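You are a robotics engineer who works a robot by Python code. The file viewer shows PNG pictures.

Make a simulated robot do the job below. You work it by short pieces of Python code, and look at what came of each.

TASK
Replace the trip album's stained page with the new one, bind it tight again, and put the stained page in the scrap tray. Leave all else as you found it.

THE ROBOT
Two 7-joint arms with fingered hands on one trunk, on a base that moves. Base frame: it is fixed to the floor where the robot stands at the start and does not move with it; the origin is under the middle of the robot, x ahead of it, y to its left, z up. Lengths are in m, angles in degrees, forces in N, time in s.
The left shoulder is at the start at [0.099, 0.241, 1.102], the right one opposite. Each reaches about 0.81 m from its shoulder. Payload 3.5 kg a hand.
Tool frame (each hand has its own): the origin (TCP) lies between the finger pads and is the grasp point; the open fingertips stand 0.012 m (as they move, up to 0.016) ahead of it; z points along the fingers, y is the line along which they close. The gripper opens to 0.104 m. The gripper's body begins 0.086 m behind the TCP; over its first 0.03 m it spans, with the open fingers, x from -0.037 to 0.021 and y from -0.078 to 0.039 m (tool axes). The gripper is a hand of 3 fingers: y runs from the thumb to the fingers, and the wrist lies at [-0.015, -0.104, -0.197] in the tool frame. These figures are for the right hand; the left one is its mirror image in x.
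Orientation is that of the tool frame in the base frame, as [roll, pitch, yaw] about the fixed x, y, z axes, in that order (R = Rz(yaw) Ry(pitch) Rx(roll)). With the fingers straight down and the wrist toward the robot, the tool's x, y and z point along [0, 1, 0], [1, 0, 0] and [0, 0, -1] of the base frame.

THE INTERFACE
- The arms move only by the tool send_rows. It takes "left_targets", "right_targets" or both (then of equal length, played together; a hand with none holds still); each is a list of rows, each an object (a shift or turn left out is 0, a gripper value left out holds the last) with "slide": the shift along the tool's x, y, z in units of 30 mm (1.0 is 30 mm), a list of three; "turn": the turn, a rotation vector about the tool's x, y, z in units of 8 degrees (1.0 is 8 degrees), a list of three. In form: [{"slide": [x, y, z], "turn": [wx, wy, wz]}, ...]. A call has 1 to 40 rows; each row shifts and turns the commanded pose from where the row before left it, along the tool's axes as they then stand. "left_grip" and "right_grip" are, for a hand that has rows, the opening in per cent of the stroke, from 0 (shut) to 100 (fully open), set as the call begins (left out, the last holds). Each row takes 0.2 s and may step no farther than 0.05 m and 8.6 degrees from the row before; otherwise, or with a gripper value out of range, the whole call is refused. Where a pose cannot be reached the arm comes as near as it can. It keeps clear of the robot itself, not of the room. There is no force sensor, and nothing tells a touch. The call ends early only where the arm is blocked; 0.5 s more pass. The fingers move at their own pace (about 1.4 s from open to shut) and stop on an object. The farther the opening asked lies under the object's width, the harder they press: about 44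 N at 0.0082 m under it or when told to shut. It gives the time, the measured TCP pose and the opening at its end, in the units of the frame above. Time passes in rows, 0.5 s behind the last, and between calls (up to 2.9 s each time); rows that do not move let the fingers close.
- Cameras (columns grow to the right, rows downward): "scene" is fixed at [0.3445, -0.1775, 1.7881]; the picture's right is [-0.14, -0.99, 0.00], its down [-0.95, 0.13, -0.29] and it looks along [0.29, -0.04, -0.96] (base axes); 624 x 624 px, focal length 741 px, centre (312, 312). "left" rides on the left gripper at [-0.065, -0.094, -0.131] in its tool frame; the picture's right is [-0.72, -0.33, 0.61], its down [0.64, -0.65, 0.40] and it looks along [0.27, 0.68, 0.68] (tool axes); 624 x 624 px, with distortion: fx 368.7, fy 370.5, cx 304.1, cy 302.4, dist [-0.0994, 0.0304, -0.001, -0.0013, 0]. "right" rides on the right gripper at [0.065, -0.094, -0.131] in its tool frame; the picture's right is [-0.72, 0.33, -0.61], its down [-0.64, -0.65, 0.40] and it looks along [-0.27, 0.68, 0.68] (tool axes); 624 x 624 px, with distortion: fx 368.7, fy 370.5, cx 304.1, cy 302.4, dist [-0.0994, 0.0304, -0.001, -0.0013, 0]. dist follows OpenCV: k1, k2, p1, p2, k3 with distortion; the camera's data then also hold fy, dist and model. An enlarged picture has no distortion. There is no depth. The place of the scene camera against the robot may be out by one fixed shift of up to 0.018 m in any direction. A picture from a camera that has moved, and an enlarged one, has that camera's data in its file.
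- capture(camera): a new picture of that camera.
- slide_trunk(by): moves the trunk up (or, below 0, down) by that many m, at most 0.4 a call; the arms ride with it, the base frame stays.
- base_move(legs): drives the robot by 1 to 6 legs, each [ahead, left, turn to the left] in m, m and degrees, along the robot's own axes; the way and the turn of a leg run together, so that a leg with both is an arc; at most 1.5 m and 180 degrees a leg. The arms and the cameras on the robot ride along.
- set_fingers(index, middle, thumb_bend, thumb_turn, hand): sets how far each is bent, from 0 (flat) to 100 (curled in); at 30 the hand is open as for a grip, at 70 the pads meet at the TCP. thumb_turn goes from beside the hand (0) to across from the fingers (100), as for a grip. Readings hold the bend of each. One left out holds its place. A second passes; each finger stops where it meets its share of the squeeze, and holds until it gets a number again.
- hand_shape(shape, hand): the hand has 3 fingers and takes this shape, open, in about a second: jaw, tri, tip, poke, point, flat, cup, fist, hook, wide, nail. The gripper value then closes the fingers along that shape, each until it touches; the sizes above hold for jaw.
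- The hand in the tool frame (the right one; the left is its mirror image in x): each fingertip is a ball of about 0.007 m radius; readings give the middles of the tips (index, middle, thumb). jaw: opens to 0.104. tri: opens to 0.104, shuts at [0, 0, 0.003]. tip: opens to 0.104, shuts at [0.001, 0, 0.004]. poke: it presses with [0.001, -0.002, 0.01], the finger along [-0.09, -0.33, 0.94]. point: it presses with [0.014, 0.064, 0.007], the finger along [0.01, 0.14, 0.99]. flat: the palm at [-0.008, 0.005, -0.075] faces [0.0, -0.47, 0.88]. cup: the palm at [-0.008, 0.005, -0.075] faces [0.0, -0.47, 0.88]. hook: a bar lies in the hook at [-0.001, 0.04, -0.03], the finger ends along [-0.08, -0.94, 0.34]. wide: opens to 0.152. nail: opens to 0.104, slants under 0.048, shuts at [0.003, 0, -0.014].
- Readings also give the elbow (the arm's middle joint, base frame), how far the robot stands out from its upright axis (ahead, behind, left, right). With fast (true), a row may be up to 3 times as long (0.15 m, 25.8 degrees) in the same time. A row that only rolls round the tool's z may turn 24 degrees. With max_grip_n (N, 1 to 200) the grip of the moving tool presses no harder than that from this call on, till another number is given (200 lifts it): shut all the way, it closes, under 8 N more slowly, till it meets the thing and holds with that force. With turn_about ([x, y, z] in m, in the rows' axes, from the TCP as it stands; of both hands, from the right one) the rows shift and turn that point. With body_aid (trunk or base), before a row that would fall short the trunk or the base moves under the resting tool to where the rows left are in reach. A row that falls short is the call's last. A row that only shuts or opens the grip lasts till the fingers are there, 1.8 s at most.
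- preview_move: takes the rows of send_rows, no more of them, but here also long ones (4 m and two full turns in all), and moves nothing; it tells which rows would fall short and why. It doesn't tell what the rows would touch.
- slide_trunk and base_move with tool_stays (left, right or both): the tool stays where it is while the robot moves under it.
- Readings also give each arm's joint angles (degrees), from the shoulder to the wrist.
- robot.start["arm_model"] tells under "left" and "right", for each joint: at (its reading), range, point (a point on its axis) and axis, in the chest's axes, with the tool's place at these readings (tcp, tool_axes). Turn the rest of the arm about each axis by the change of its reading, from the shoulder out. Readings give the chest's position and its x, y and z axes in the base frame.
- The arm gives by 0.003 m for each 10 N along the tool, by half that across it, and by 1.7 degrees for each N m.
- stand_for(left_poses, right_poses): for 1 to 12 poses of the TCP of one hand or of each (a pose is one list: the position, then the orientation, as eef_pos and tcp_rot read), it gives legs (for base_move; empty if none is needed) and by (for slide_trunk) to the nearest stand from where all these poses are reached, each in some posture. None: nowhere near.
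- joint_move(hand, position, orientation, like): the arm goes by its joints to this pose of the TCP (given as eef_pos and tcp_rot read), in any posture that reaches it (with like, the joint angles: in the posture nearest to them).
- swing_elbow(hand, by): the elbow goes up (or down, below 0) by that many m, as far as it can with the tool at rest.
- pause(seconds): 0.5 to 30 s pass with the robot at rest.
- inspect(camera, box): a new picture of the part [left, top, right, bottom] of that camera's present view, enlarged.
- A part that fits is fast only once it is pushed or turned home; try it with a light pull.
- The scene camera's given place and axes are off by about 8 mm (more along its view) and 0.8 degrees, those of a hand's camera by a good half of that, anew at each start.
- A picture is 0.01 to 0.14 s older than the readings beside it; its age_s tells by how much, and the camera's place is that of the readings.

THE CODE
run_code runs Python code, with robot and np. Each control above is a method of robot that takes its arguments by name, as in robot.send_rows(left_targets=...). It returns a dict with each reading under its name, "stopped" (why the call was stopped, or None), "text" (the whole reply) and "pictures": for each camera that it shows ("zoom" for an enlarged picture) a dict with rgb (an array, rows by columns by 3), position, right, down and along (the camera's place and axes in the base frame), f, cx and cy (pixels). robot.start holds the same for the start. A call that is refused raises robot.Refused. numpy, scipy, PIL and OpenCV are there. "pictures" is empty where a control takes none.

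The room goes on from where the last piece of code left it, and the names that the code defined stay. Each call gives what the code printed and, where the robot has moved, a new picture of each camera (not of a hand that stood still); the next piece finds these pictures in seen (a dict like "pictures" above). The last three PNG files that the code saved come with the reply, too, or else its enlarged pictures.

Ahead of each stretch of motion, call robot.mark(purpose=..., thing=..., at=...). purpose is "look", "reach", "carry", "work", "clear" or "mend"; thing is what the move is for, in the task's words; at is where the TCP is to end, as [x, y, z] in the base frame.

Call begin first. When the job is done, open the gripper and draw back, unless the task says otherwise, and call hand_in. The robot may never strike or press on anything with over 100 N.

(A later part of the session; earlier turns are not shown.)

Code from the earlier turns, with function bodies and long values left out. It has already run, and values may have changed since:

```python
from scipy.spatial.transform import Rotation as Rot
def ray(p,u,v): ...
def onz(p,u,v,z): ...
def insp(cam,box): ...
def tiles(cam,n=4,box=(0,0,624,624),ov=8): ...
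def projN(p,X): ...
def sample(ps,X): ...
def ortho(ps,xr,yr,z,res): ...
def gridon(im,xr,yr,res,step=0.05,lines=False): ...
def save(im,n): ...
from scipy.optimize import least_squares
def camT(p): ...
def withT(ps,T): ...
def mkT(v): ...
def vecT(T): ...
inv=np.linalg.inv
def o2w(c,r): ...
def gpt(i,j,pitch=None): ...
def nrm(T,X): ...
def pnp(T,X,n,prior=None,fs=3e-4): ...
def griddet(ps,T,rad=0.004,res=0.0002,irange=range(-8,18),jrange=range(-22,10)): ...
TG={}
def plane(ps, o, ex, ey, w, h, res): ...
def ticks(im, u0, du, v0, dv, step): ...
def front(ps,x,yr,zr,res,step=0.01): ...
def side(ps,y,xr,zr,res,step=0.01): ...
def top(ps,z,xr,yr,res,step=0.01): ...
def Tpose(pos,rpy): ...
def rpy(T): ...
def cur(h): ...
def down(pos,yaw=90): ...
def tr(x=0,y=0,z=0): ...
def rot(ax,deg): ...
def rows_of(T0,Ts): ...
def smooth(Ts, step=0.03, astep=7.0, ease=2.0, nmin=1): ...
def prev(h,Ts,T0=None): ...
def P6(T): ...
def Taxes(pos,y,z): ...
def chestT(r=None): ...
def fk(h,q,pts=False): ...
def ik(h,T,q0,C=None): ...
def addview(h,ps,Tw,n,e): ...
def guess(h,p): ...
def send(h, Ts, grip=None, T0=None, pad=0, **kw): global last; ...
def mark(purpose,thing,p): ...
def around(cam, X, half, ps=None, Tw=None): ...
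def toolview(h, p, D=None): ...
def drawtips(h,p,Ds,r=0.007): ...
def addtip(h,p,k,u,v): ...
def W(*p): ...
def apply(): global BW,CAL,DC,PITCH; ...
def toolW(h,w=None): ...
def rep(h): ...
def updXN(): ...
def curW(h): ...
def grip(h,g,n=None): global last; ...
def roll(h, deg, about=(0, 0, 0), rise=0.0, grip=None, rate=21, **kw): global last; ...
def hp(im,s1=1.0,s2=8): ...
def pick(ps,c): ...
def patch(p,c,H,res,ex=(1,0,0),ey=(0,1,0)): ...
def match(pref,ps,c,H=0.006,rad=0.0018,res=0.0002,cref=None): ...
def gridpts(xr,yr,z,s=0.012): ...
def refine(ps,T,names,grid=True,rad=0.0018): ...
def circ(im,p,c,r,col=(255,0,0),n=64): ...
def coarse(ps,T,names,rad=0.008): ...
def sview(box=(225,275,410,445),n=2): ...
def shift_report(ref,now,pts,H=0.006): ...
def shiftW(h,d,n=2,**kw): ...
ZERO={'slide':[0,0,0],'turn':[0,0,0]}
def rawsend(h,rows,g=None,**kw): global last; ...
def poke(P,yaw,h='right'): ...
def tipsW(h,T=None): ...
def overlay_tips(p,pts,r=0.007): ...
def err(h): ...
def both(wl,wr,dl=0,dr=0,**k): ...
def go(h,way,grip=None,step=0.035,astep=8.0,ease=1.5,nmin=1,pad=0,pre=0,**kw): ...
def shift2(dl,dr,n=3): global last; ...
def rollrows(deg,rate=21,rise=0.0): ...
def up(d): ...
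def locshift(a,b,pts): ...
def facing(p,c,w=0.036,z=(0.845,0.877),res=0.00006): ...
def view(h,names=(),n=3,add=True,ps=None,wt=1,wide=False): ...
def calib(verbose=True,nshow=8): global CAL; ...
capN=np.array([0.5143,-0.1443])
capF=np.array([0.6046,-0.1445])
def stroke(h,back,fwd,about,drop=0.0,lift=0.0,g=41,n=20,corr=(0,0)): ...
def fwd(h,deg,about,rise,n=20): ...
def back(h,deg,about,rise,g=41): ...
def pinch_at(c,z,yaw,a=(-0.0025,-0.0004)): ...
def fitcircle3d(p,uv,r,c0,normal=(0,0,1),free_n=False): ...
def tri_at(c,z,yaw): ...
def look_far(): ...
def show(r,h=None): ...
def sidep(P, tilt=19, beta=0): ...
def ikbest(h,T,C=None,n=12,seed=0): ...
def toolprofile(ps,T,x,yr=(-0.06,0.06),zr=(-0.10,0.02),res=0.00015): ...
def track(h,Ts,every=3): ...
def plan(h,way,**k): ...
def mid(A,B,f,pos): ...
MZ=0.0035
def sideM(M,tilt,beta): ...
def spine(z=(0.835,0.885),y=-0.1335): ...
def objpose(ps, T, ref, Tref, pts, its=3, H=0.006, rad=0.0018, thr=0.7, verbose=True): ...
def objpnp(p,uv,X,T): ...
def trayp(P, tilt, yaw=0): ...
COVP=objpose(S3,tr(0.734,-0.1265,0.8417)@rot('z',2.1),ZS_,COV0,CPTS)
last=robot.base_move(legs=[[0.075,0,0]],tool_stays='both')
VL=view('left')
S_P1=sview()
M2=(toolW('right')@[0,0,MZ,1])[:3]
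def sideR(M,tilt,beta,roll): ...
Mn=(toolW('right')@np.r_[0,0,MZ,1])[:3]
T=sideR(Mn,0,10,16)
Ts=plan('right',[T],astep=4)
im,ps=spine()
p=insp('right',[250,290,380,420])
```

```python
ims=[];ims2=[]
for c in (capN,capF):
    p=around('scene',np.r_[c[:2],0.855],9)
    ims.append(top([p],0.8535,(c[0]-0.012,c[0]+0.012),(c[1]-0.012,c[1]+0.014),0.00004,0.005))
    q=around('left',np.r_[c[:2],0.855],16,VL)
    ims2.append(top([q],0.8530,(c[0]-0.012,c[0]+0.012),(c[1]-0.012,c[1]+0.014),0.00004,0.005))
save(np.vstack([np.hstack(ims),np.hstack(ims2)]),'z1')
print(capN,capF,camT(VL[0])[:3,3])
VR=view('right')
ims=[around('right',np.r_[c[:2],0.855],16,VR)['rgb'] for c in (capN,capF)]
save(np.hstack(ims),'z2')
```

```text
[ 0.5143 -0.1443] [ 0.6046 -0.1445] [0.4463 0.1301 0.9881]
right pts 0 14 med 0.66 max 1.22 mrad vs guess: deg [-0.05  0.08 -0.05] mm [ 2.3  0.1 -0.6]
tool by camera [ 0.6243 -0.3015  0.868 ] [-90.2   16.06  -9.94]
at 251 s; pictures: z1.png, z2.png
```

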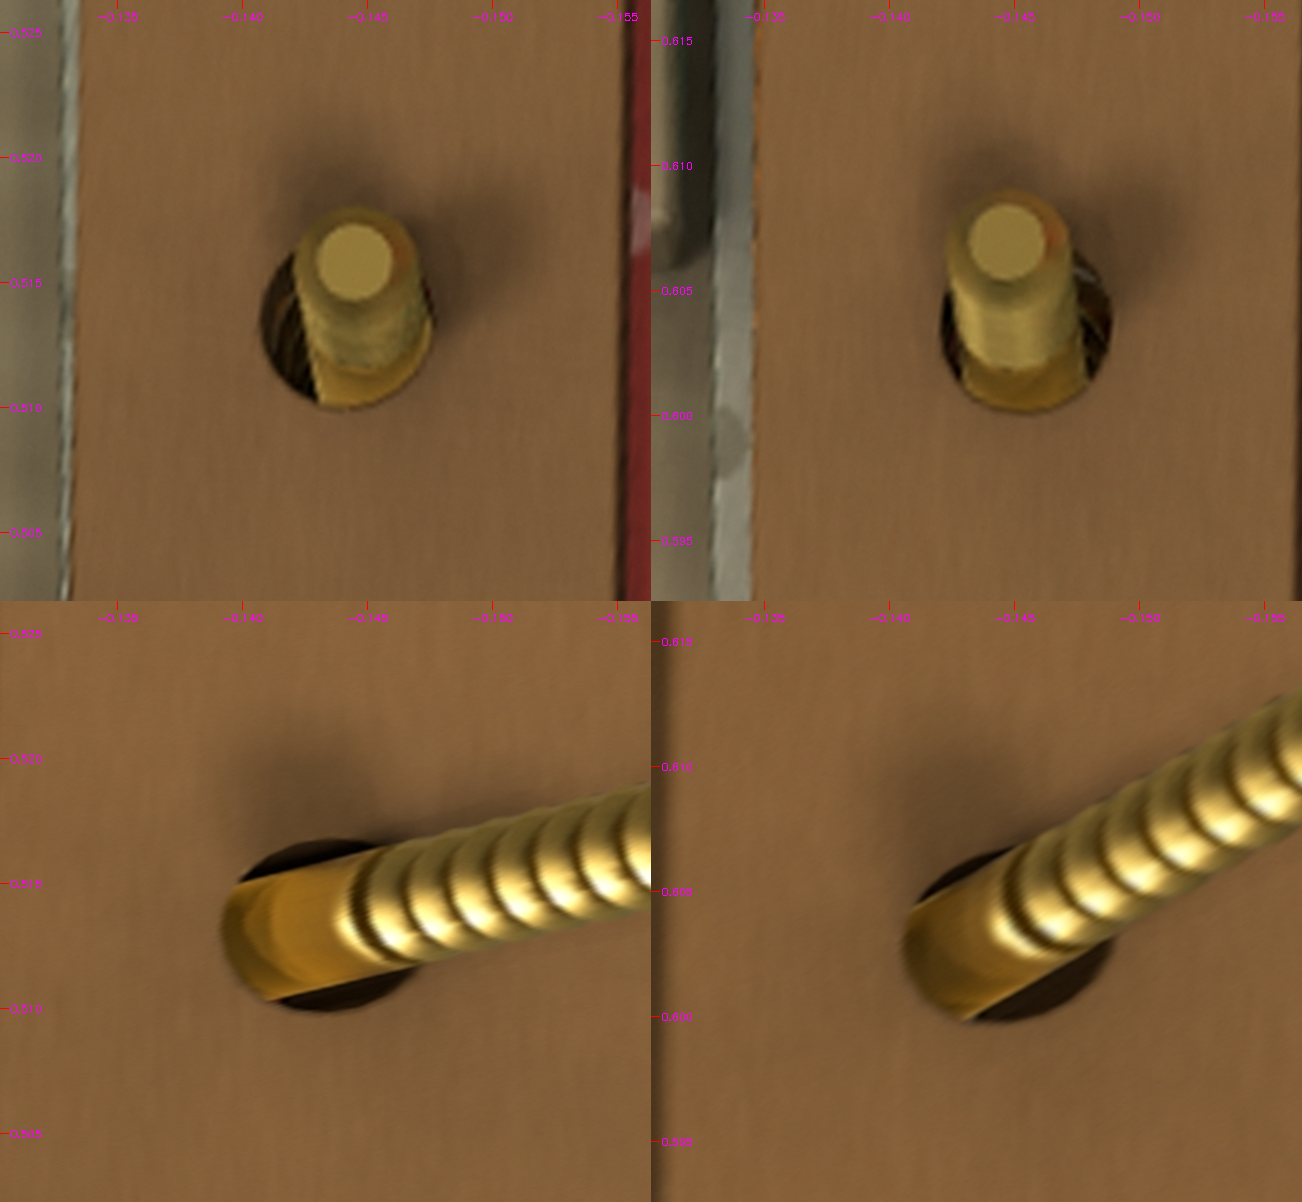

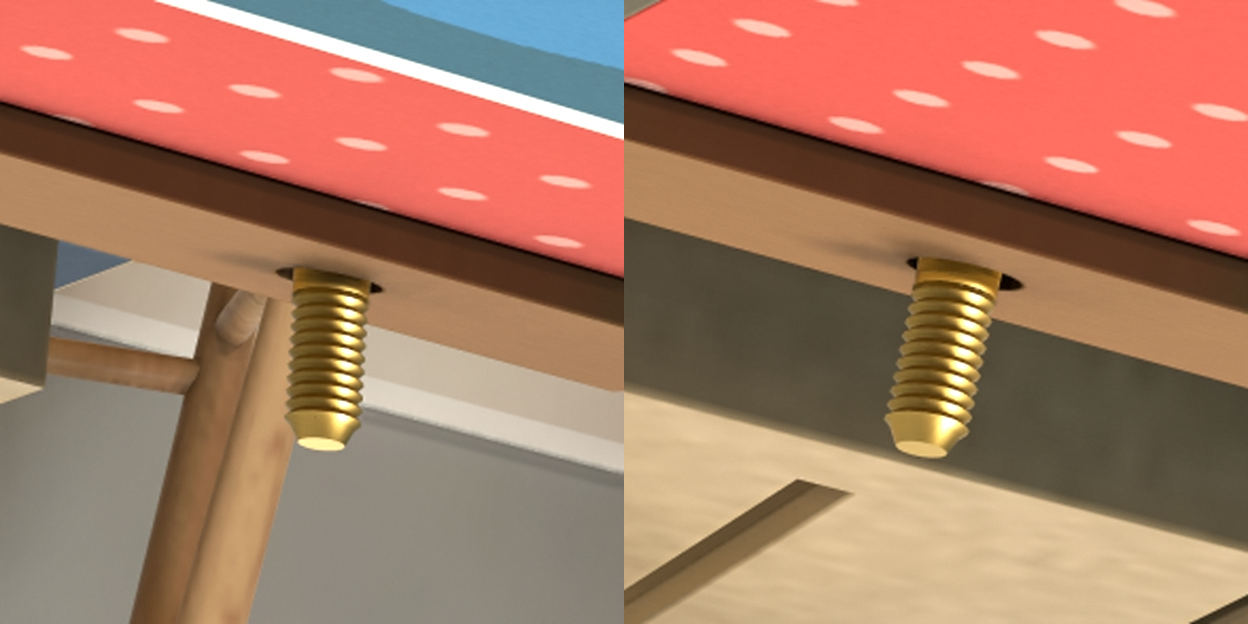

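```python
save(top(S_P1,0.8485,(0.47,0.65),(-0.32,-0.125),0.00016),'z1')
Sn=sview()
save(top(Sn,0.8525,(0.47,0.65),(-0.32,-0.125),0.00016),'z2')
```

```text
at 251 s; pictures: z1.png, z2.png
```

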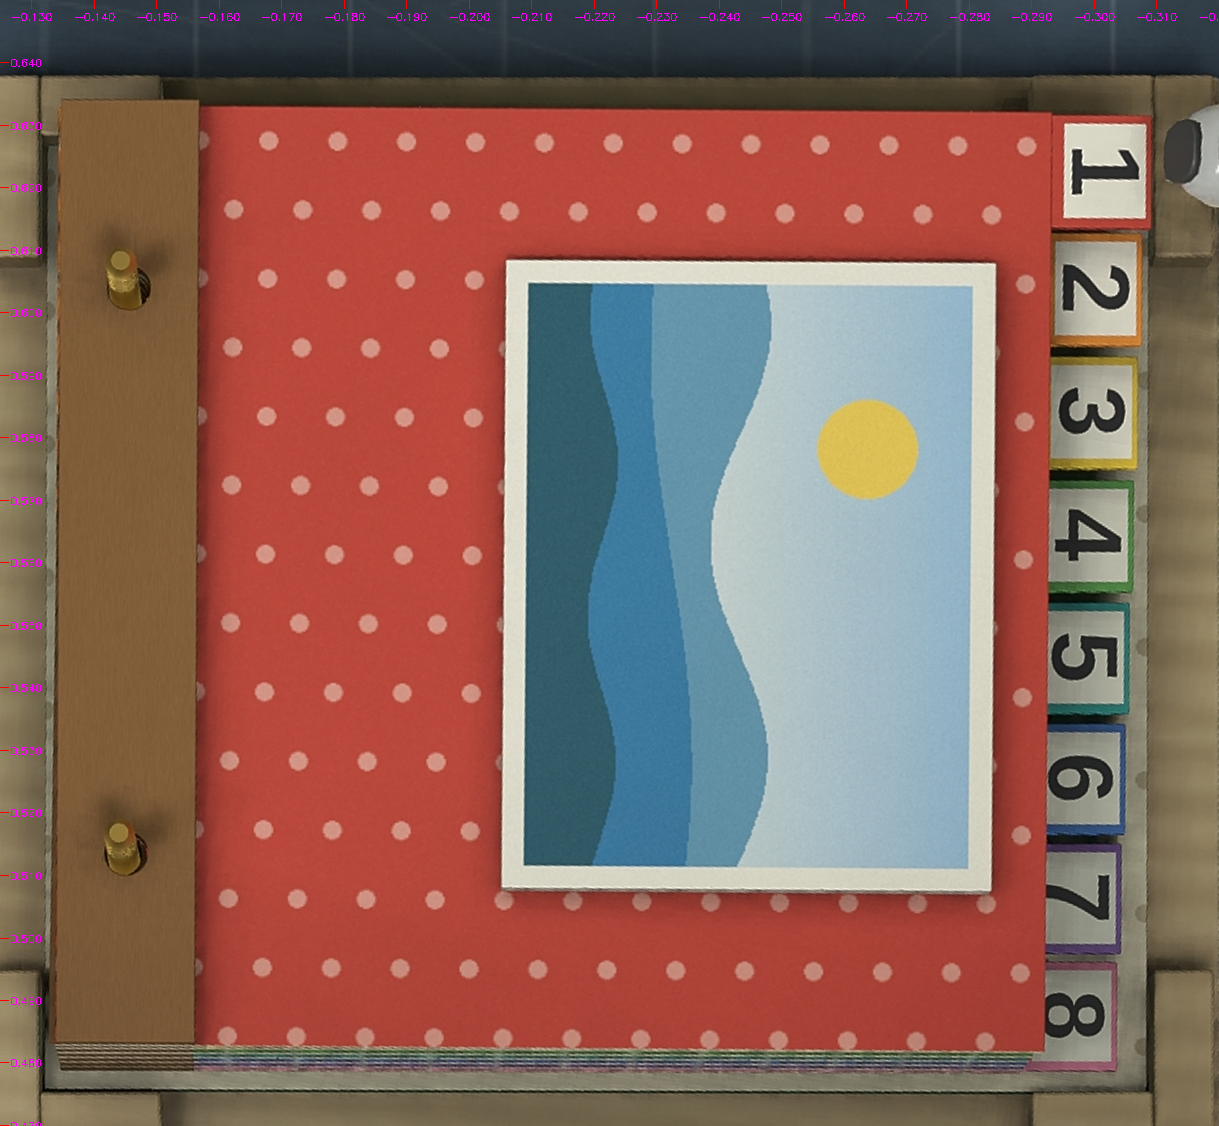

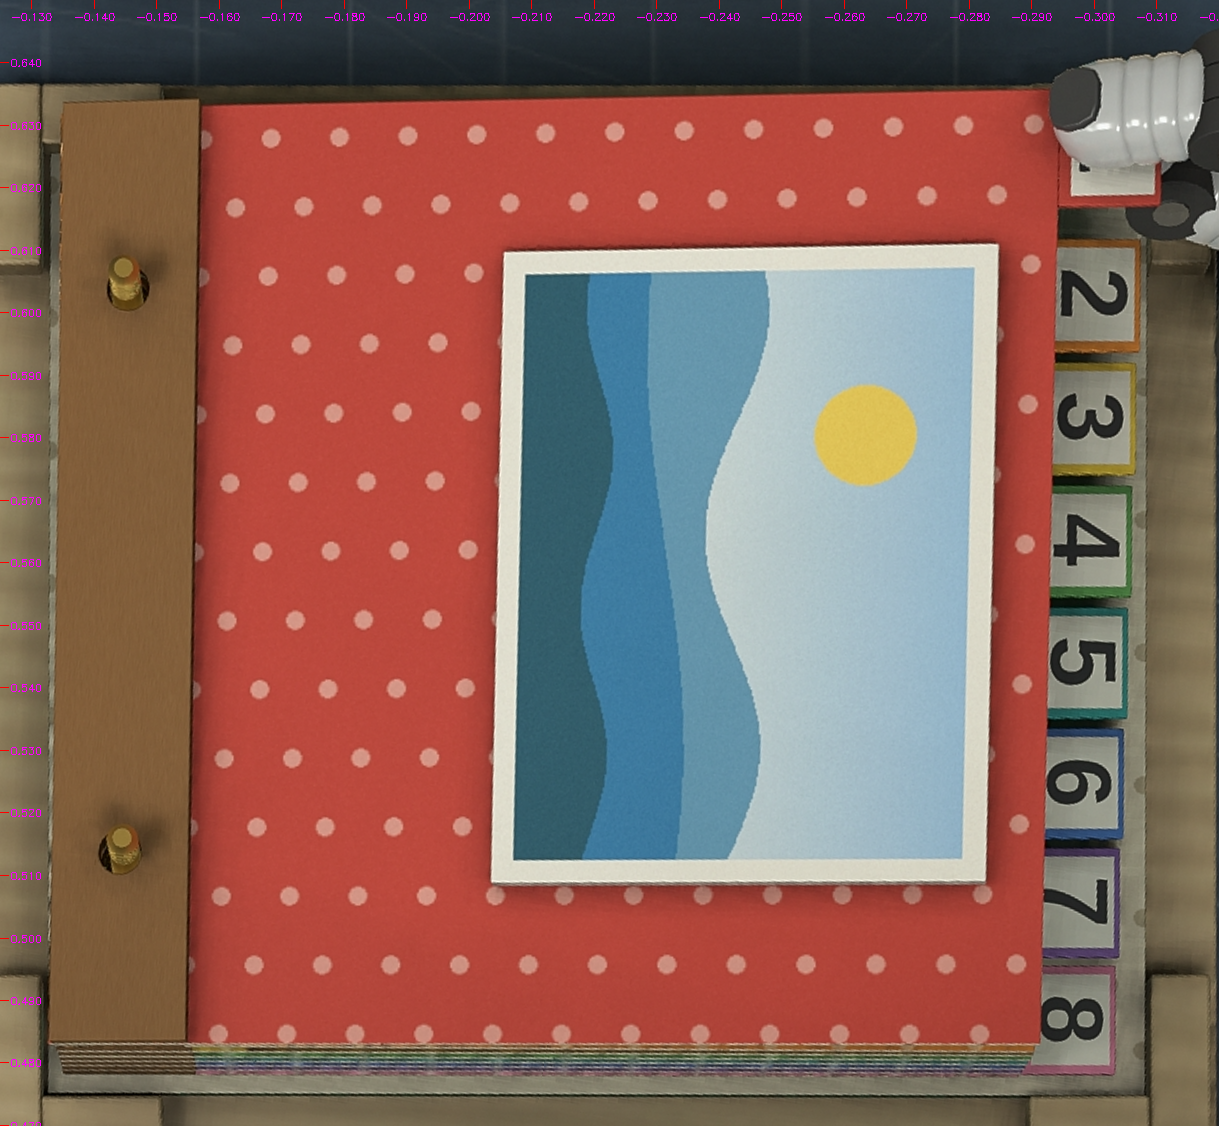

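```python
C0=np.array([0.55945,-0.1444,0.8485])
def aboutC(T,c,ax,deg): return tr(*c)@rot(ax,deg)@tr(*(-np.array(c)))@T
def holes(z=0.8535,cam2=True):
    ims=[];ims2=[]
    for c in (capN,capF):
        p=around('scene',np.r_[c[:2],z],9)
        ims.append(top([p],z,(c[0]-0.009,c[0]+0.011),(c[1]-0.012,c[1]+0.014),0.00004,0.005))
    return np.hstack(ims)
T=tr(0,-0.0003,0)@aboutC(toolW('right'),C0,'z',0.9)
go('right',[T],nmin=2)
im,ps=spine();save(im,'z1');save(holes(),'z2')
VR=view('right')
```

```text
2 rows
right W [ 0.6249 -0.3011  0.8681] [-90.51  16.04  -9.56] w 0.0 tip [71.0, 100.0, 73.0, 100.0] q [92.2, 68.4, -103.2, 86.0, 147.5, -64.8, 98.7] 
   tips [[0.0025, 0.0043, 0.003], [-0.0092, -0.0019, -0.0581], [-0.0012, -0.0033, 0.0013]]
t 251.2 stopped None chest [0.2144, -0.0391, 1.1082]
right pts 0 16 med 0.59 max 1.44 mrad vs guess: deg [-0.33  0.07  0.11] mm [ 1.9 -0.4 -1.7]
tool by camera [ 0.6263 -0.3012  0.8673] [-90.32  16.34  -9.48]
at 251 s; pictures: scene, z1.png, z2.png
```

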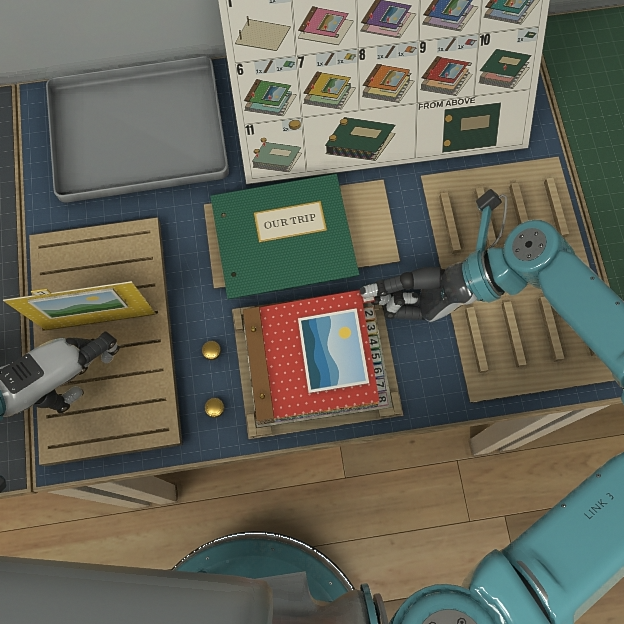

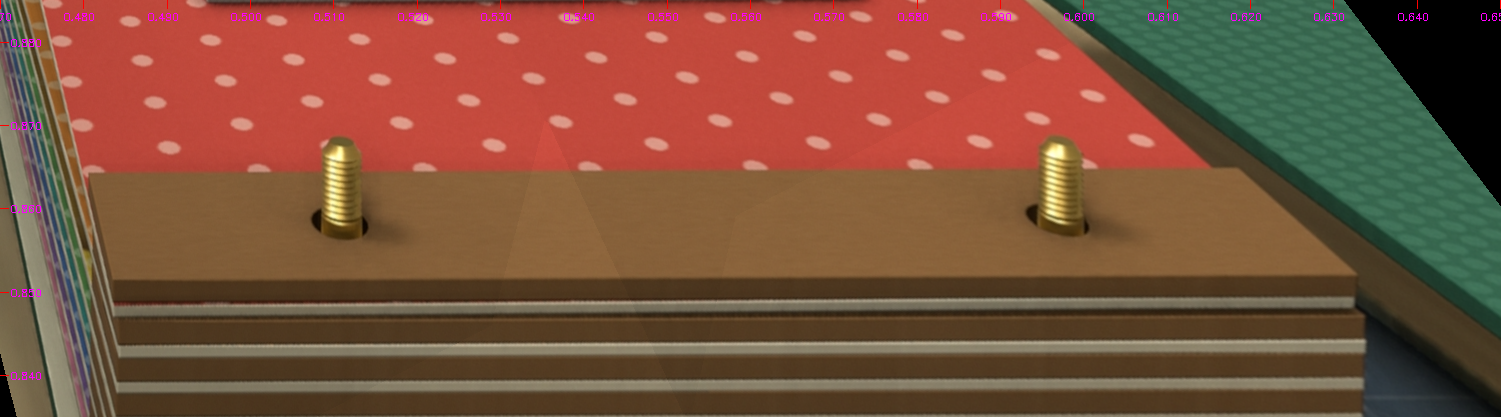

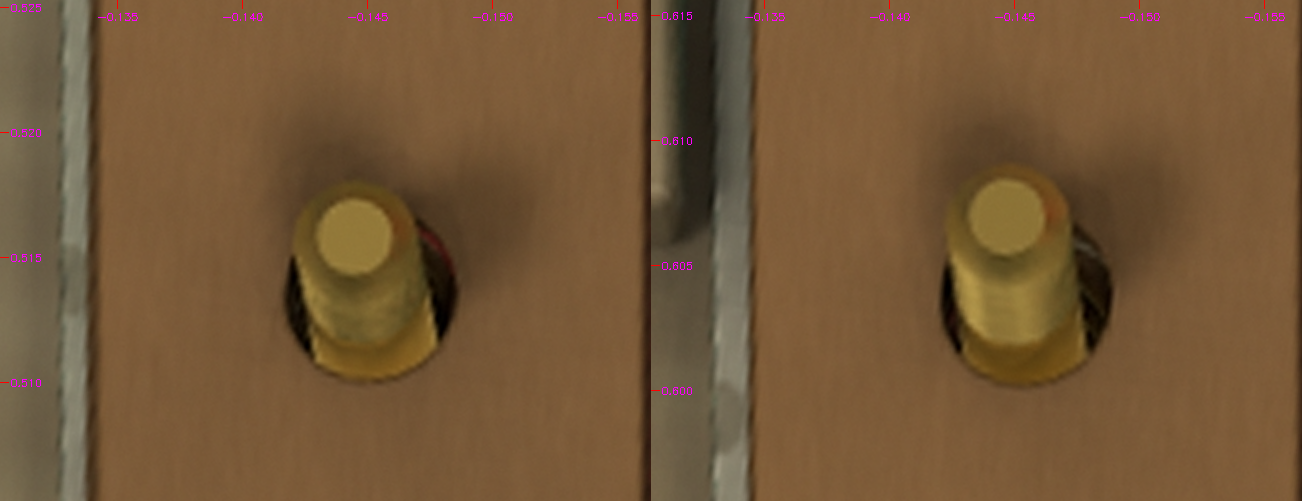

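```python
Mn=(toolW('right')@np.r_[0,0,MZ,1])[:3]
M3=(aboutC(tr(*Mn),C0,'x',-4.0))[:3,3];print(Mn,M3)
T=sideR(M3,-6,9.5,26)
Ts=plan('right',[T],astep=3)
go('right',[T],astep=3)
im,ps=spine();save(im,'z1');save(holes(),'z2')
VR=view('right')
p=insp('right',[260,310,350,400]);save(p['rgb'],'z3')
```

```text
[ 0.6269 -0.2978  0.8673] [ 0.6269 -0.2961  0.878 ]
6 every row is in reach
6 rows
right W [ 0.6261 -0.3009  0.879 ] [-83.06  25.35  -6.51] w 0.0 tip [71.0, 100.0, 74.0, 100.0] q [85.2, 65.1, -95.7, 78.0, 153.6, -75.3, 100.6] 
   tips [[0.0025, 0.0043, 0.003], [-0.0092, -0.0019, -0.0581], [-0.0031, -0.0033, 0.0016]]
t 252.8 stopped None chest [0.2137, -0.04, 1.1087]
right pts 0 14 med 0.75 max 1.38 mrad vs guess: deg [-0.06  0.1   0.02] mm [ 1.1  0.4 -0.4]
tool by camera [ 0.6269 -0.3007  0.8788] [-83.05  25.43  -6.42]
at 253 s; pictures: scene, right, z1.png, z2.png, z3.png
```

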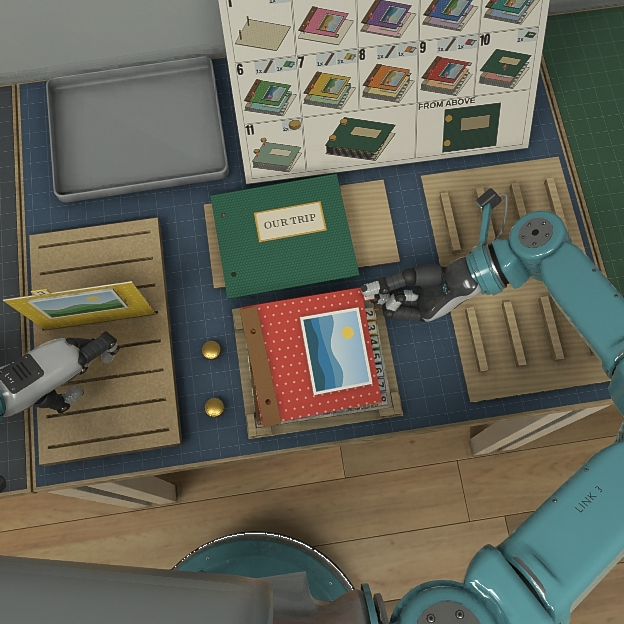

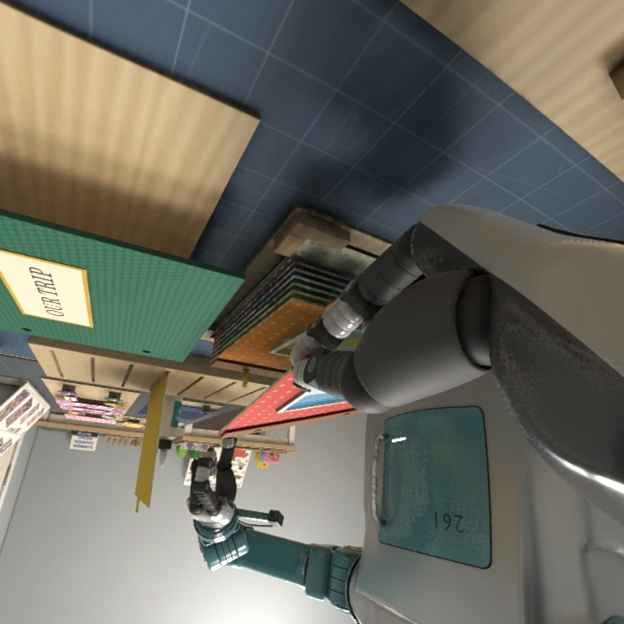

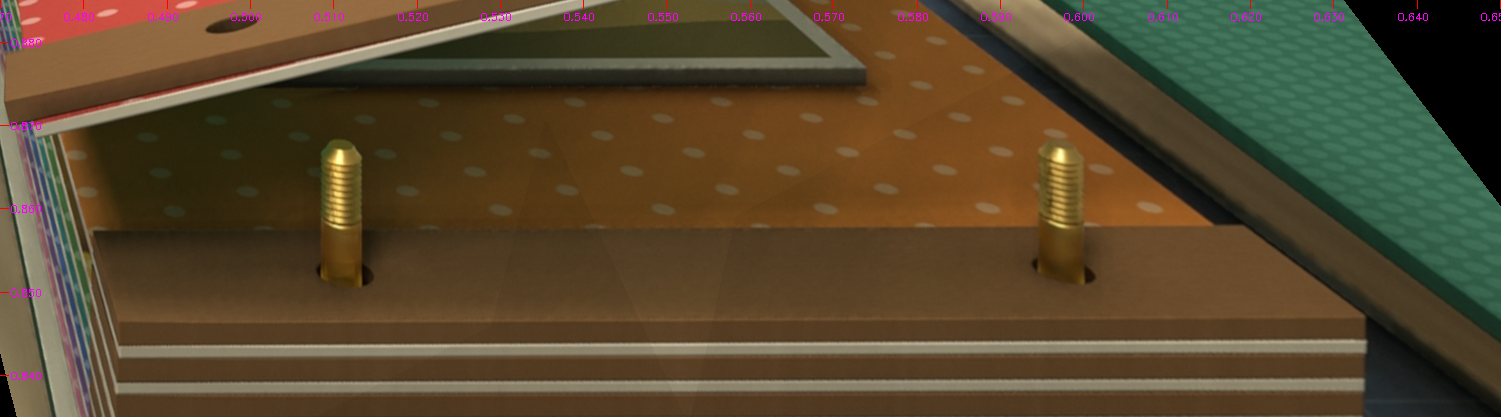

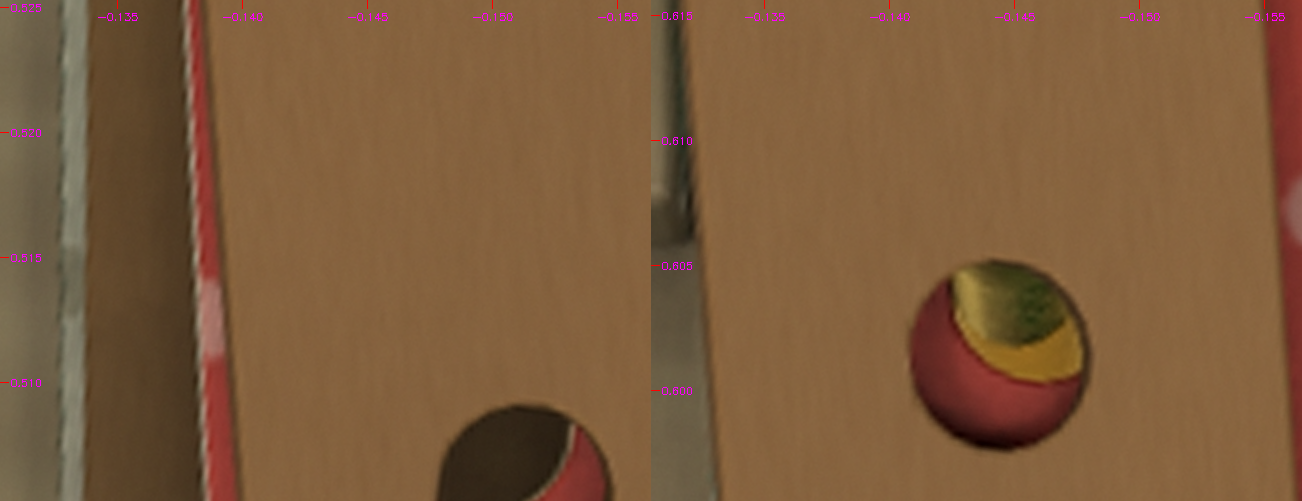

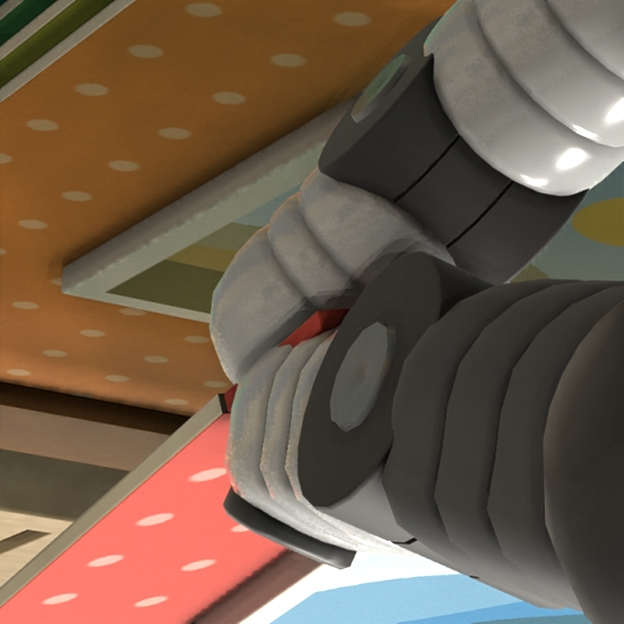

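```python
Sn=sview()
save(top(Sn,0.880,(0.46,0.65),(-0.32,-0.12),0.00016),'z1')
pl=withT(insp('left',[340,50,560,270]),camT(VL[0]));save(pl['rgb'],'z2')
```

```text
at 253 s; pictures: z1.png, z2.png
```

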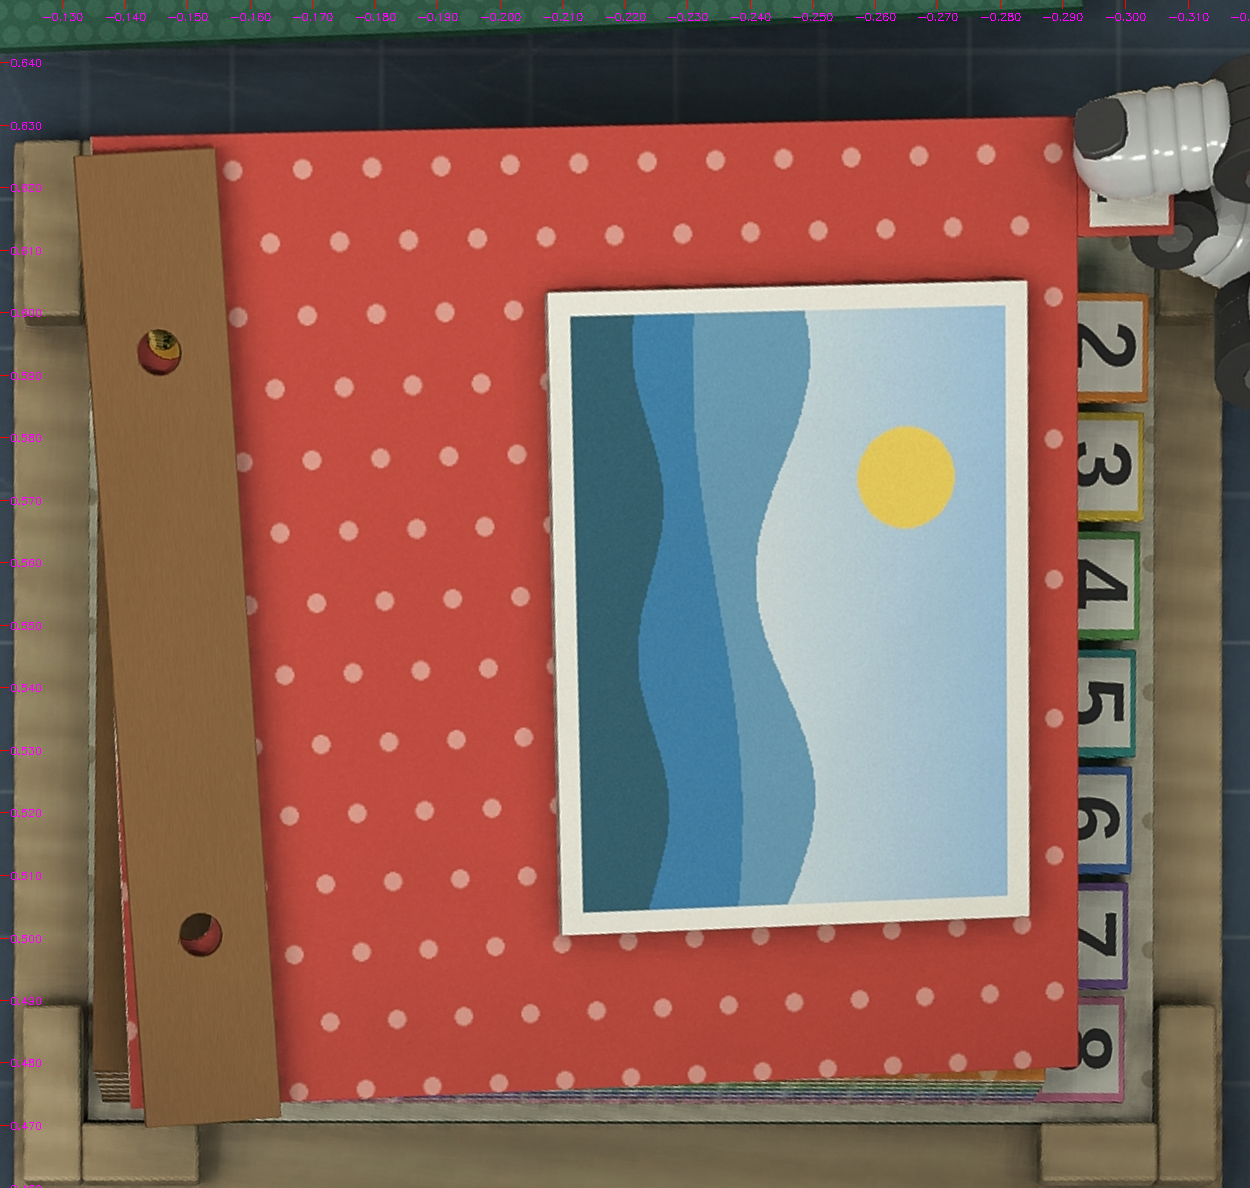

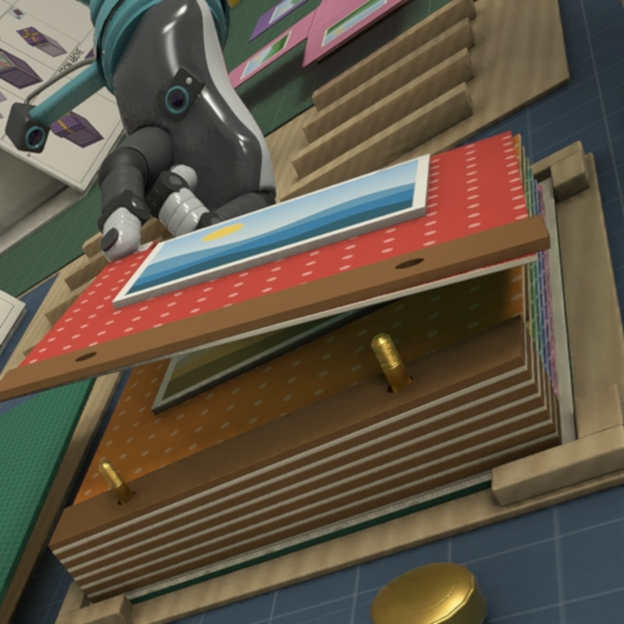

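```python
def fitpose(obs,T0,verbose=True):
    # obs: (origin, direction, point in the thing's frame)
    def TT(v):
        T=np.eye(4);T[:3,:3]=Rot.from_rotvec(v[:3]).as_matrix()@T0[:3,:3];T[:3,3]=T0[:3,3]+v[3:];return T
    def f(v):
        T=TT(v);r=[]
        for o,d,X in obs:
            P=(T@np.r_[X,1])[:3]-o;r.append((P-d*(P@d))*1e3)
        return np.concatenate(r)
    s=least_squares(f,np.zeros(6),x_scale=[.01]*3+[.001]*3);T=TT(s.x)
    if verbose: print('fit',T[:3,3].round(4),rpy(T).round(2),'res',np.linalg.norm(s.fun.reshape(-1,3),axis=1).round(2))
    return T
def topray(ps,z,xr,yr,res,col,row):
    o=np.array(ps[0]['position']);P=np.array([xr[1]-row*res,yr[1]-col*res,z]);d=P-o;return o,d/np.linalg.norm(d)
PG=dict(fl=[.075,.011,0],nl=[-.075,.011,0],nr=[-.075,-.147,0],fr=[.075,-.147,0],pfl=[.05,-.0603,.0029],pnl=[-.05,-.0603,.0029],pfr=[.05,-.1383,.0029],pnr=[-.05,-.1383,.0029])
tv=lambda c,r:topray(Sn,0.880,(0.46,0.65),(-0.32,-0.12),0.00016,c,r)
obs=[(*tv(*uv),PG[k]) for k,uv in dict(fl=(90,136),nl=(131,1107),nr=(1078,1066),pfl=(547,293),pfr=(1027,281),pnr=(1029,915),pnl=(562,935)).items()]
obs+=[(*ray(pl,*uv),PG[k]) for k,uv in dict(nr=(511,131),pnr=(431,154),pnl=(425,208),pfl=(113,302)).items()]
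TP=fitpose(obs,tr(0.55,-0.145,0.89))
for k in ('fl','nl','nr','fr'): print(k,(TP@np.r_[PG[k],1])[:3].round(4))
print('tips in page frame',[(inv(TP)@np.r_[t,1])[:3].round(4) for t in tipsW('right')])
print('page in hand',rpy(inv(sideR([0,0,0],0,0,0))@toolW('right')), (inv(TP)@toolW('right')).round(3))
```

```text
fit [ 0.5484 -0.1489  0.883 ] [  8.1  -14.32   1.77] res [0.42 0.14 0.41 0.23 0.18 0.22 0.03 0.24 0.54 0.08 0.18]
fl [ 0.6203 -0.1358  0.9031]
nl [ 0.475  -0.1403  0.8659]
nr [ 0.4853 -0.2964  0.8444]
fr [ 0.6306 -0.292   0.8815]
tips in page frame [array([ 0.0704, -0.1531, -0.0056]), array([ 0.0522, -0.2104,  0.0113]), array([ 0.0705, -0.1537,  0.0039])]
page in hand [ 9.7178  5.7973 25.5746] [[ 0.76  -0.614  0.214  0.07 ]
 [-0.217  0.07   0.974 -0.156]
 [-0.613 -0.786 -0.08  -0.   ]
 [ 0.     0.     0.     1.   ]]
at 253 s; pictures: none, as the robot has not moved
```

```python
def pagefit(T0,cams=None,ref=None):
    # texture fit of a page in the scene and left cameras
    pass
Mn=(toolW('right')@np.r_[0,0,MZ,1])[:3]
T=sideR(Mn+[0,0,0.003],-4,9.5,33)
go('right',[T],astep=2,pre=2,max_grip_n=22)
Sn=sview()
save(top(Sn,0.880,(0.46,0.65),(-0.32,-0.12),0.00016),'z1')
pl=withT(insp('left',[340,50,560,270]),camT(VL[0]));save(pl['rgb'],'z2')
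```

```text
8 rows
right W [ 0.6258 -0.3004  0.8824] [-85.12  33.02  -6.59] w 0.0 tip [70.0, 100.0, 72.0, 100.0] q [84.6, 62.9, -93.1, 74.7, 151.8, -81.4, 108.7] 
   tips [[0.0012, 0.0065, 0.0041], [-0.0092, -0.0019, -0.0581], [0.0001, -0.0037, 0.0017]]
t 254.7 stopped None chest [0.2139, -0.0398, 1.1089]
at 255 s; pictures: scene, right, z1.png, z2.png
```

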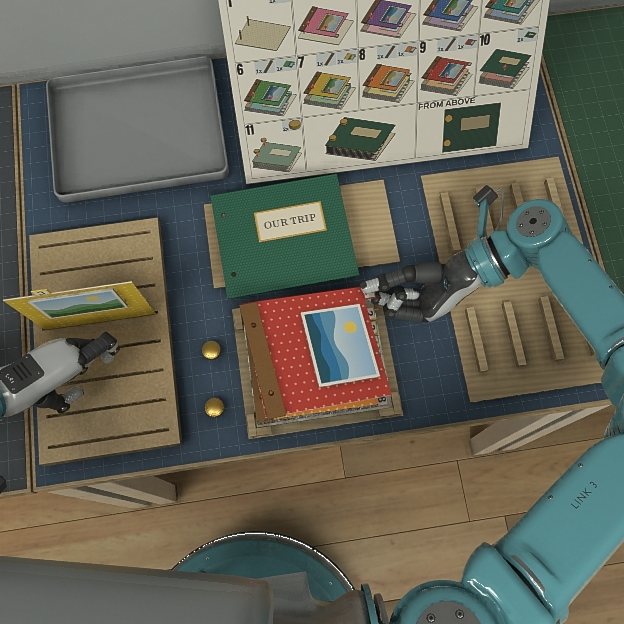

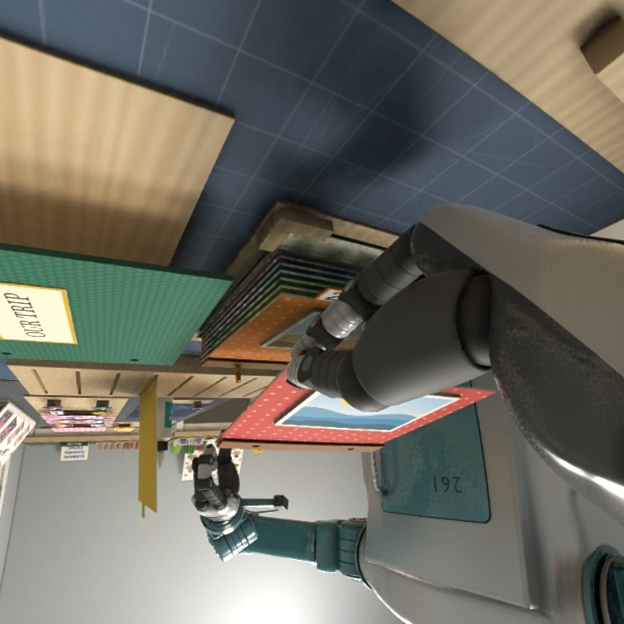

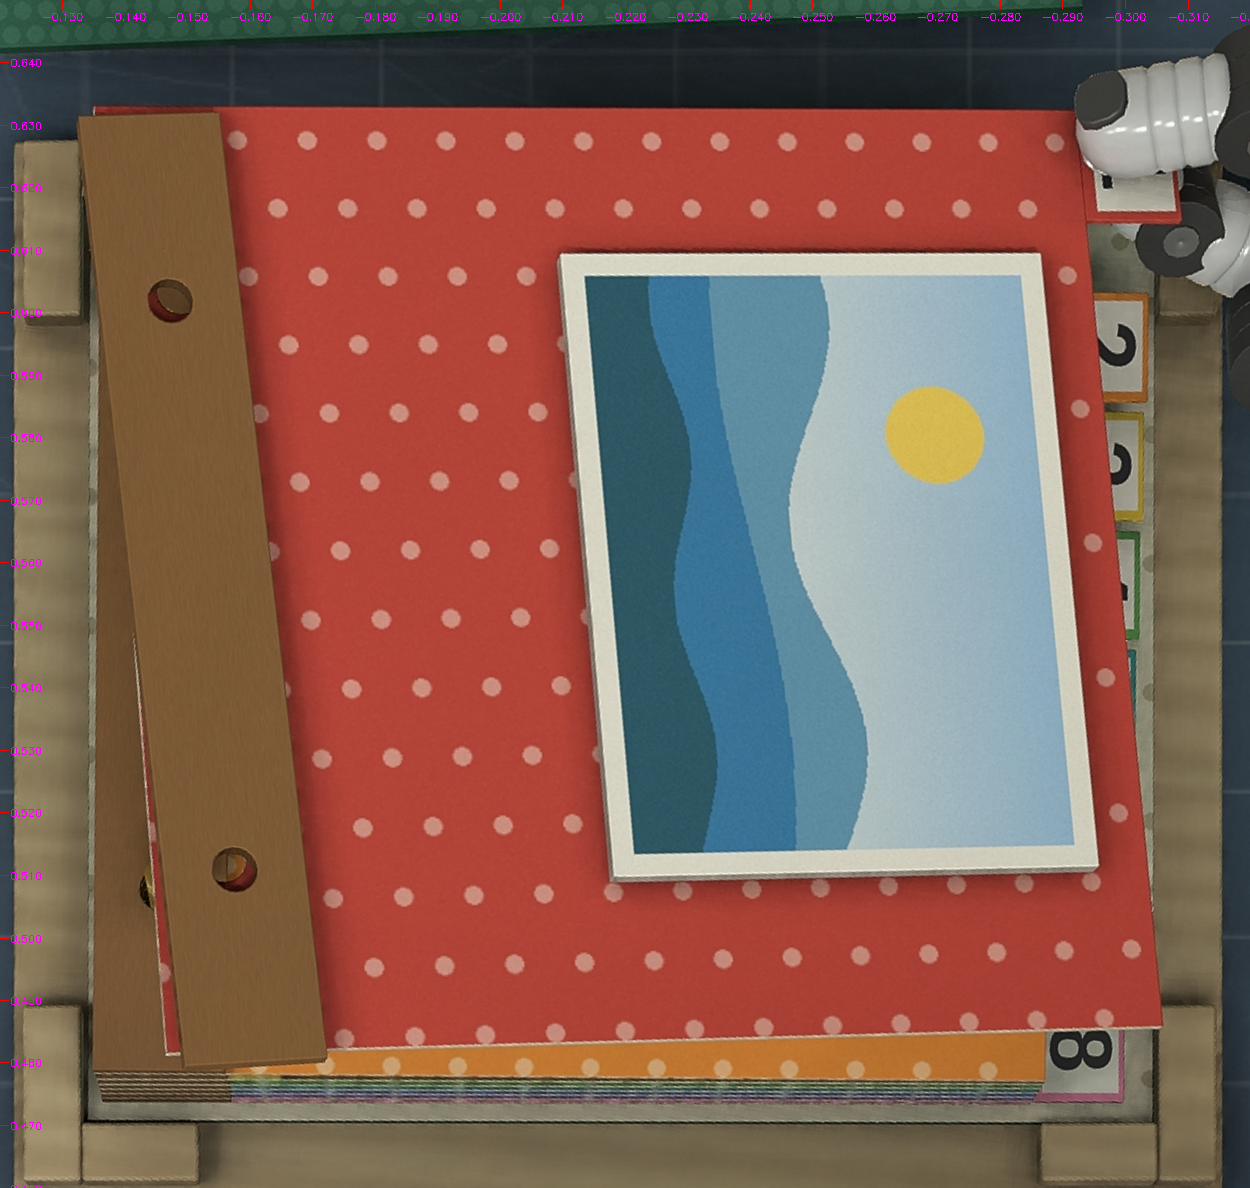

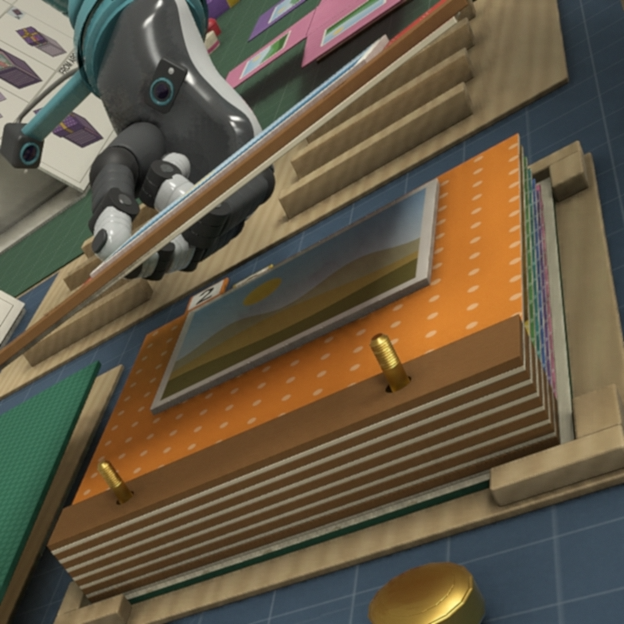

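```python
VR=view('right')
tv=lambda c,r:topray(Sn,0.880,(0.46,0.65),(-0.32,-0.12),0.00016,c,r)
obs=[(*tv(*uv),PG[k]) for k,uv in dict(fl=(93,107),nl=(166,1055),nr=(1161,1027),pfl=(560,253),pfr=(1040,254),pnr=(1098,866),pnl=(613,876)).items()]
r0=withT(seen['right'],camT(VR[0]))
obs+=[(*ray(r0,*uv),PG[k]) for k,uv in dict(nr=(493.5,393),pfl=(275,425)).items()]
TP=fitpose(obs,tr(0.55,-0.145,0.92)@rot('y',15))
P1REF=tr(0.5580,-0.1453,0.8485)@rot('z',-0.42)
PPTS=[np.array([x,y,0]) for x in (-0.06,-0.04,-0.02,0,0.02,0.04,0.06) for y in (-0.025,-0.045)]+[np.array([x,y,0]) for x in (-0.064,0.064) for y in (-0.07,-0.09,-0.11,-0.13)]
TPr=objpose(VR,TP,S_P1,P1REF,PPTS,H=0.007,rad=0.003)
TPs=objpose(Sn,TP,S_P1,P1REF,PPTS,H=0.007,rad=0.003)
for k in ('fl','nl','nr','fr'): print(k,(TP@np.r_[PG[k],1])[:3].round(4))
print('tips in page frame',[(inv(TP)@np.r_[t,1])[:3].round(4) for t in tipsW('right')])
print(rpy(COVP),COVP[:3,3])
save(top(sview((190,160,420,310),2),0.843,(0.64,0.84),(-0.37,-0.10),0.0002),'z1')
```

```text
right pts 0 15 med 0.61 max 1.24 mrad vs guess: deg [-0.04  0.04  0.03] mm [ 0.4 -0.7 -0.8]
tool by camera [ 0.6261 -0.3011  0.8818] [-85.11  33.08  -6.56]
fit [ 0.5486 -0.153   0.9171] [10.71  5.92  4.51] res [0.11 0.37 0.32 0.18 0.1  0.13 0.19 1.47 0.7 ]
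obj pts 11 med 0.04 [ 0.5489 -0.1536  0.9171] [10.78  5.99  4.56]
obj pts 22 med 0.02 [ 0.5487 -0.1533  0.9173] [10.88  6.    4.57]
fl [ 0.6224 -0.1363  0.9114]
nl [ 0.4736 -0.1481  0.9269]
nr [ 0.4828 -0.3031  0.8977]
fr [ 0.6316 -0.2913  0.8822]
tips in page frame [array([ 0.0681, -0.1526, -0.0061]), array([ 0.0484, -0.2105,  0.0113]), array([ 0.0709, -0.1548,  0.0038])]
[ 0.0371 -0.0328  2.1814] [ 0.7338 -0.1265  0.8431]
at 255 s; pictures: z1.png
```

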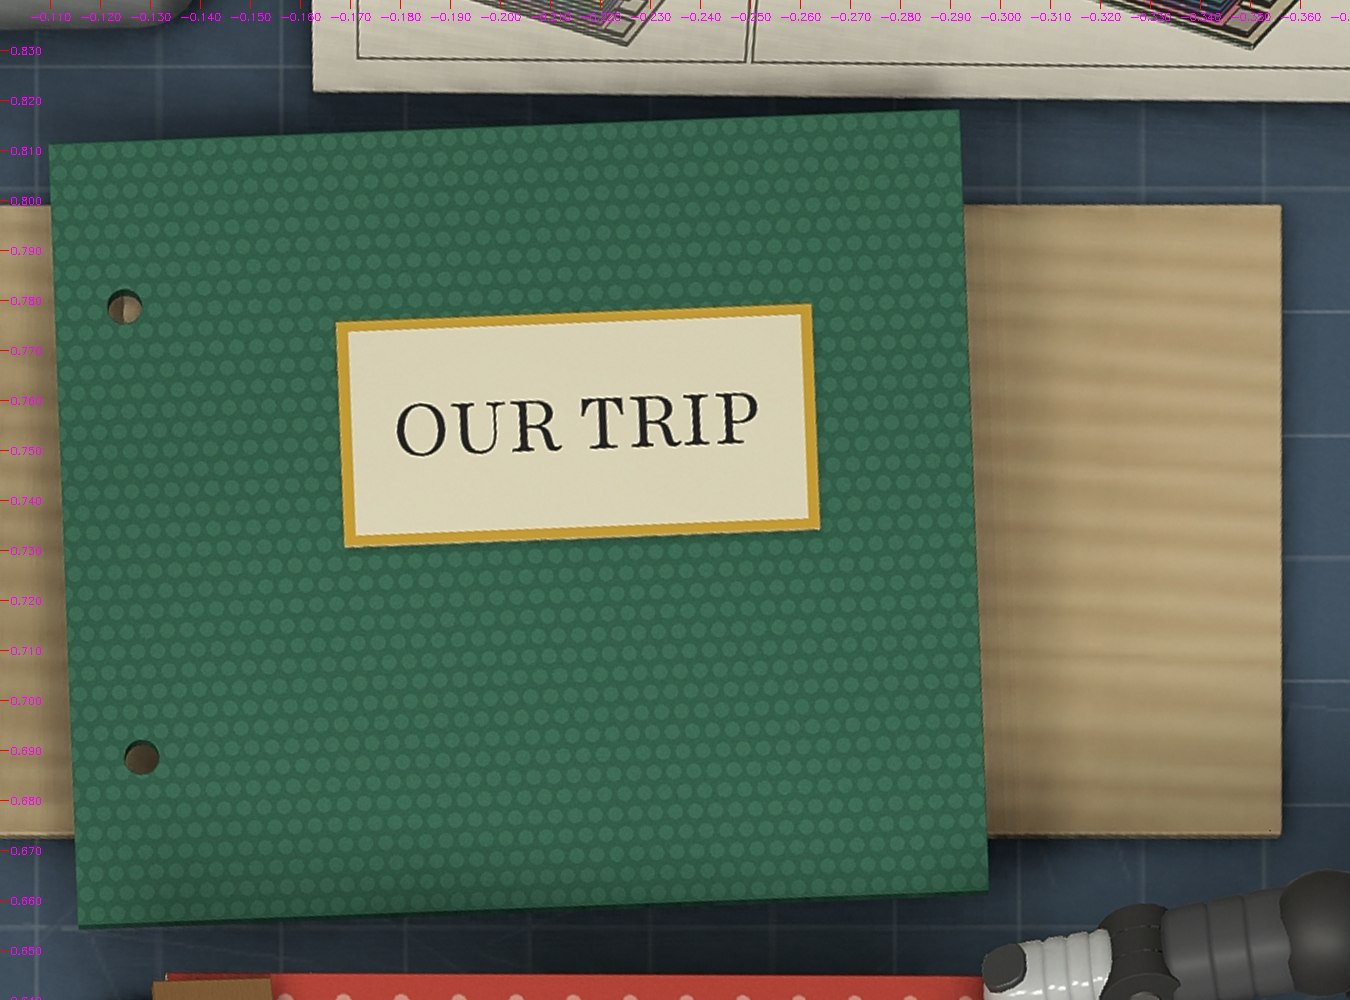

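```python
s0=withT(seen['scene'],TG['S']);l0=withT(robot.capture(camera='left')['pictures']['left'],camT(VL[0]))
pl=withT(insp('left',[200,10,420,230]),camT(VL[0]));save(pl['rgb'],'z1')
bl=onz(s0,246.5,183.5,0.811);br=onz(s0,529.5,149,0.811);print(bl,br)
def planehit(p,uv1,uv2,q,uv):
    o,d1=ray(p,*uv1);_,d2=ray(p,*uv2);n=np.cross(d1,d2);o2,d=ray(q,*uv);return o2+d*((o-o2)@n)/(d@n)
print('top right',planehit(s0,(529.5,149),(548,0),l0,(223,85)),'top left',planehit(s0,(246.5,183.5),(218,0),l0,(78,191)))
pr=withT(insp('right',[0,0,312,312]),camT(VR[0]));save(pr['rgb'],'z2')
```

```text
[ 0.8391 -0.162   0.811 ] [ 0.8319 -0.5864  0.811 ]
top right [ 0.9809 -0.5805  1.0734] top left [ 0.9769 -0.1632  1.0744]
at 255 s; pictures: z1.png, z2.png
```

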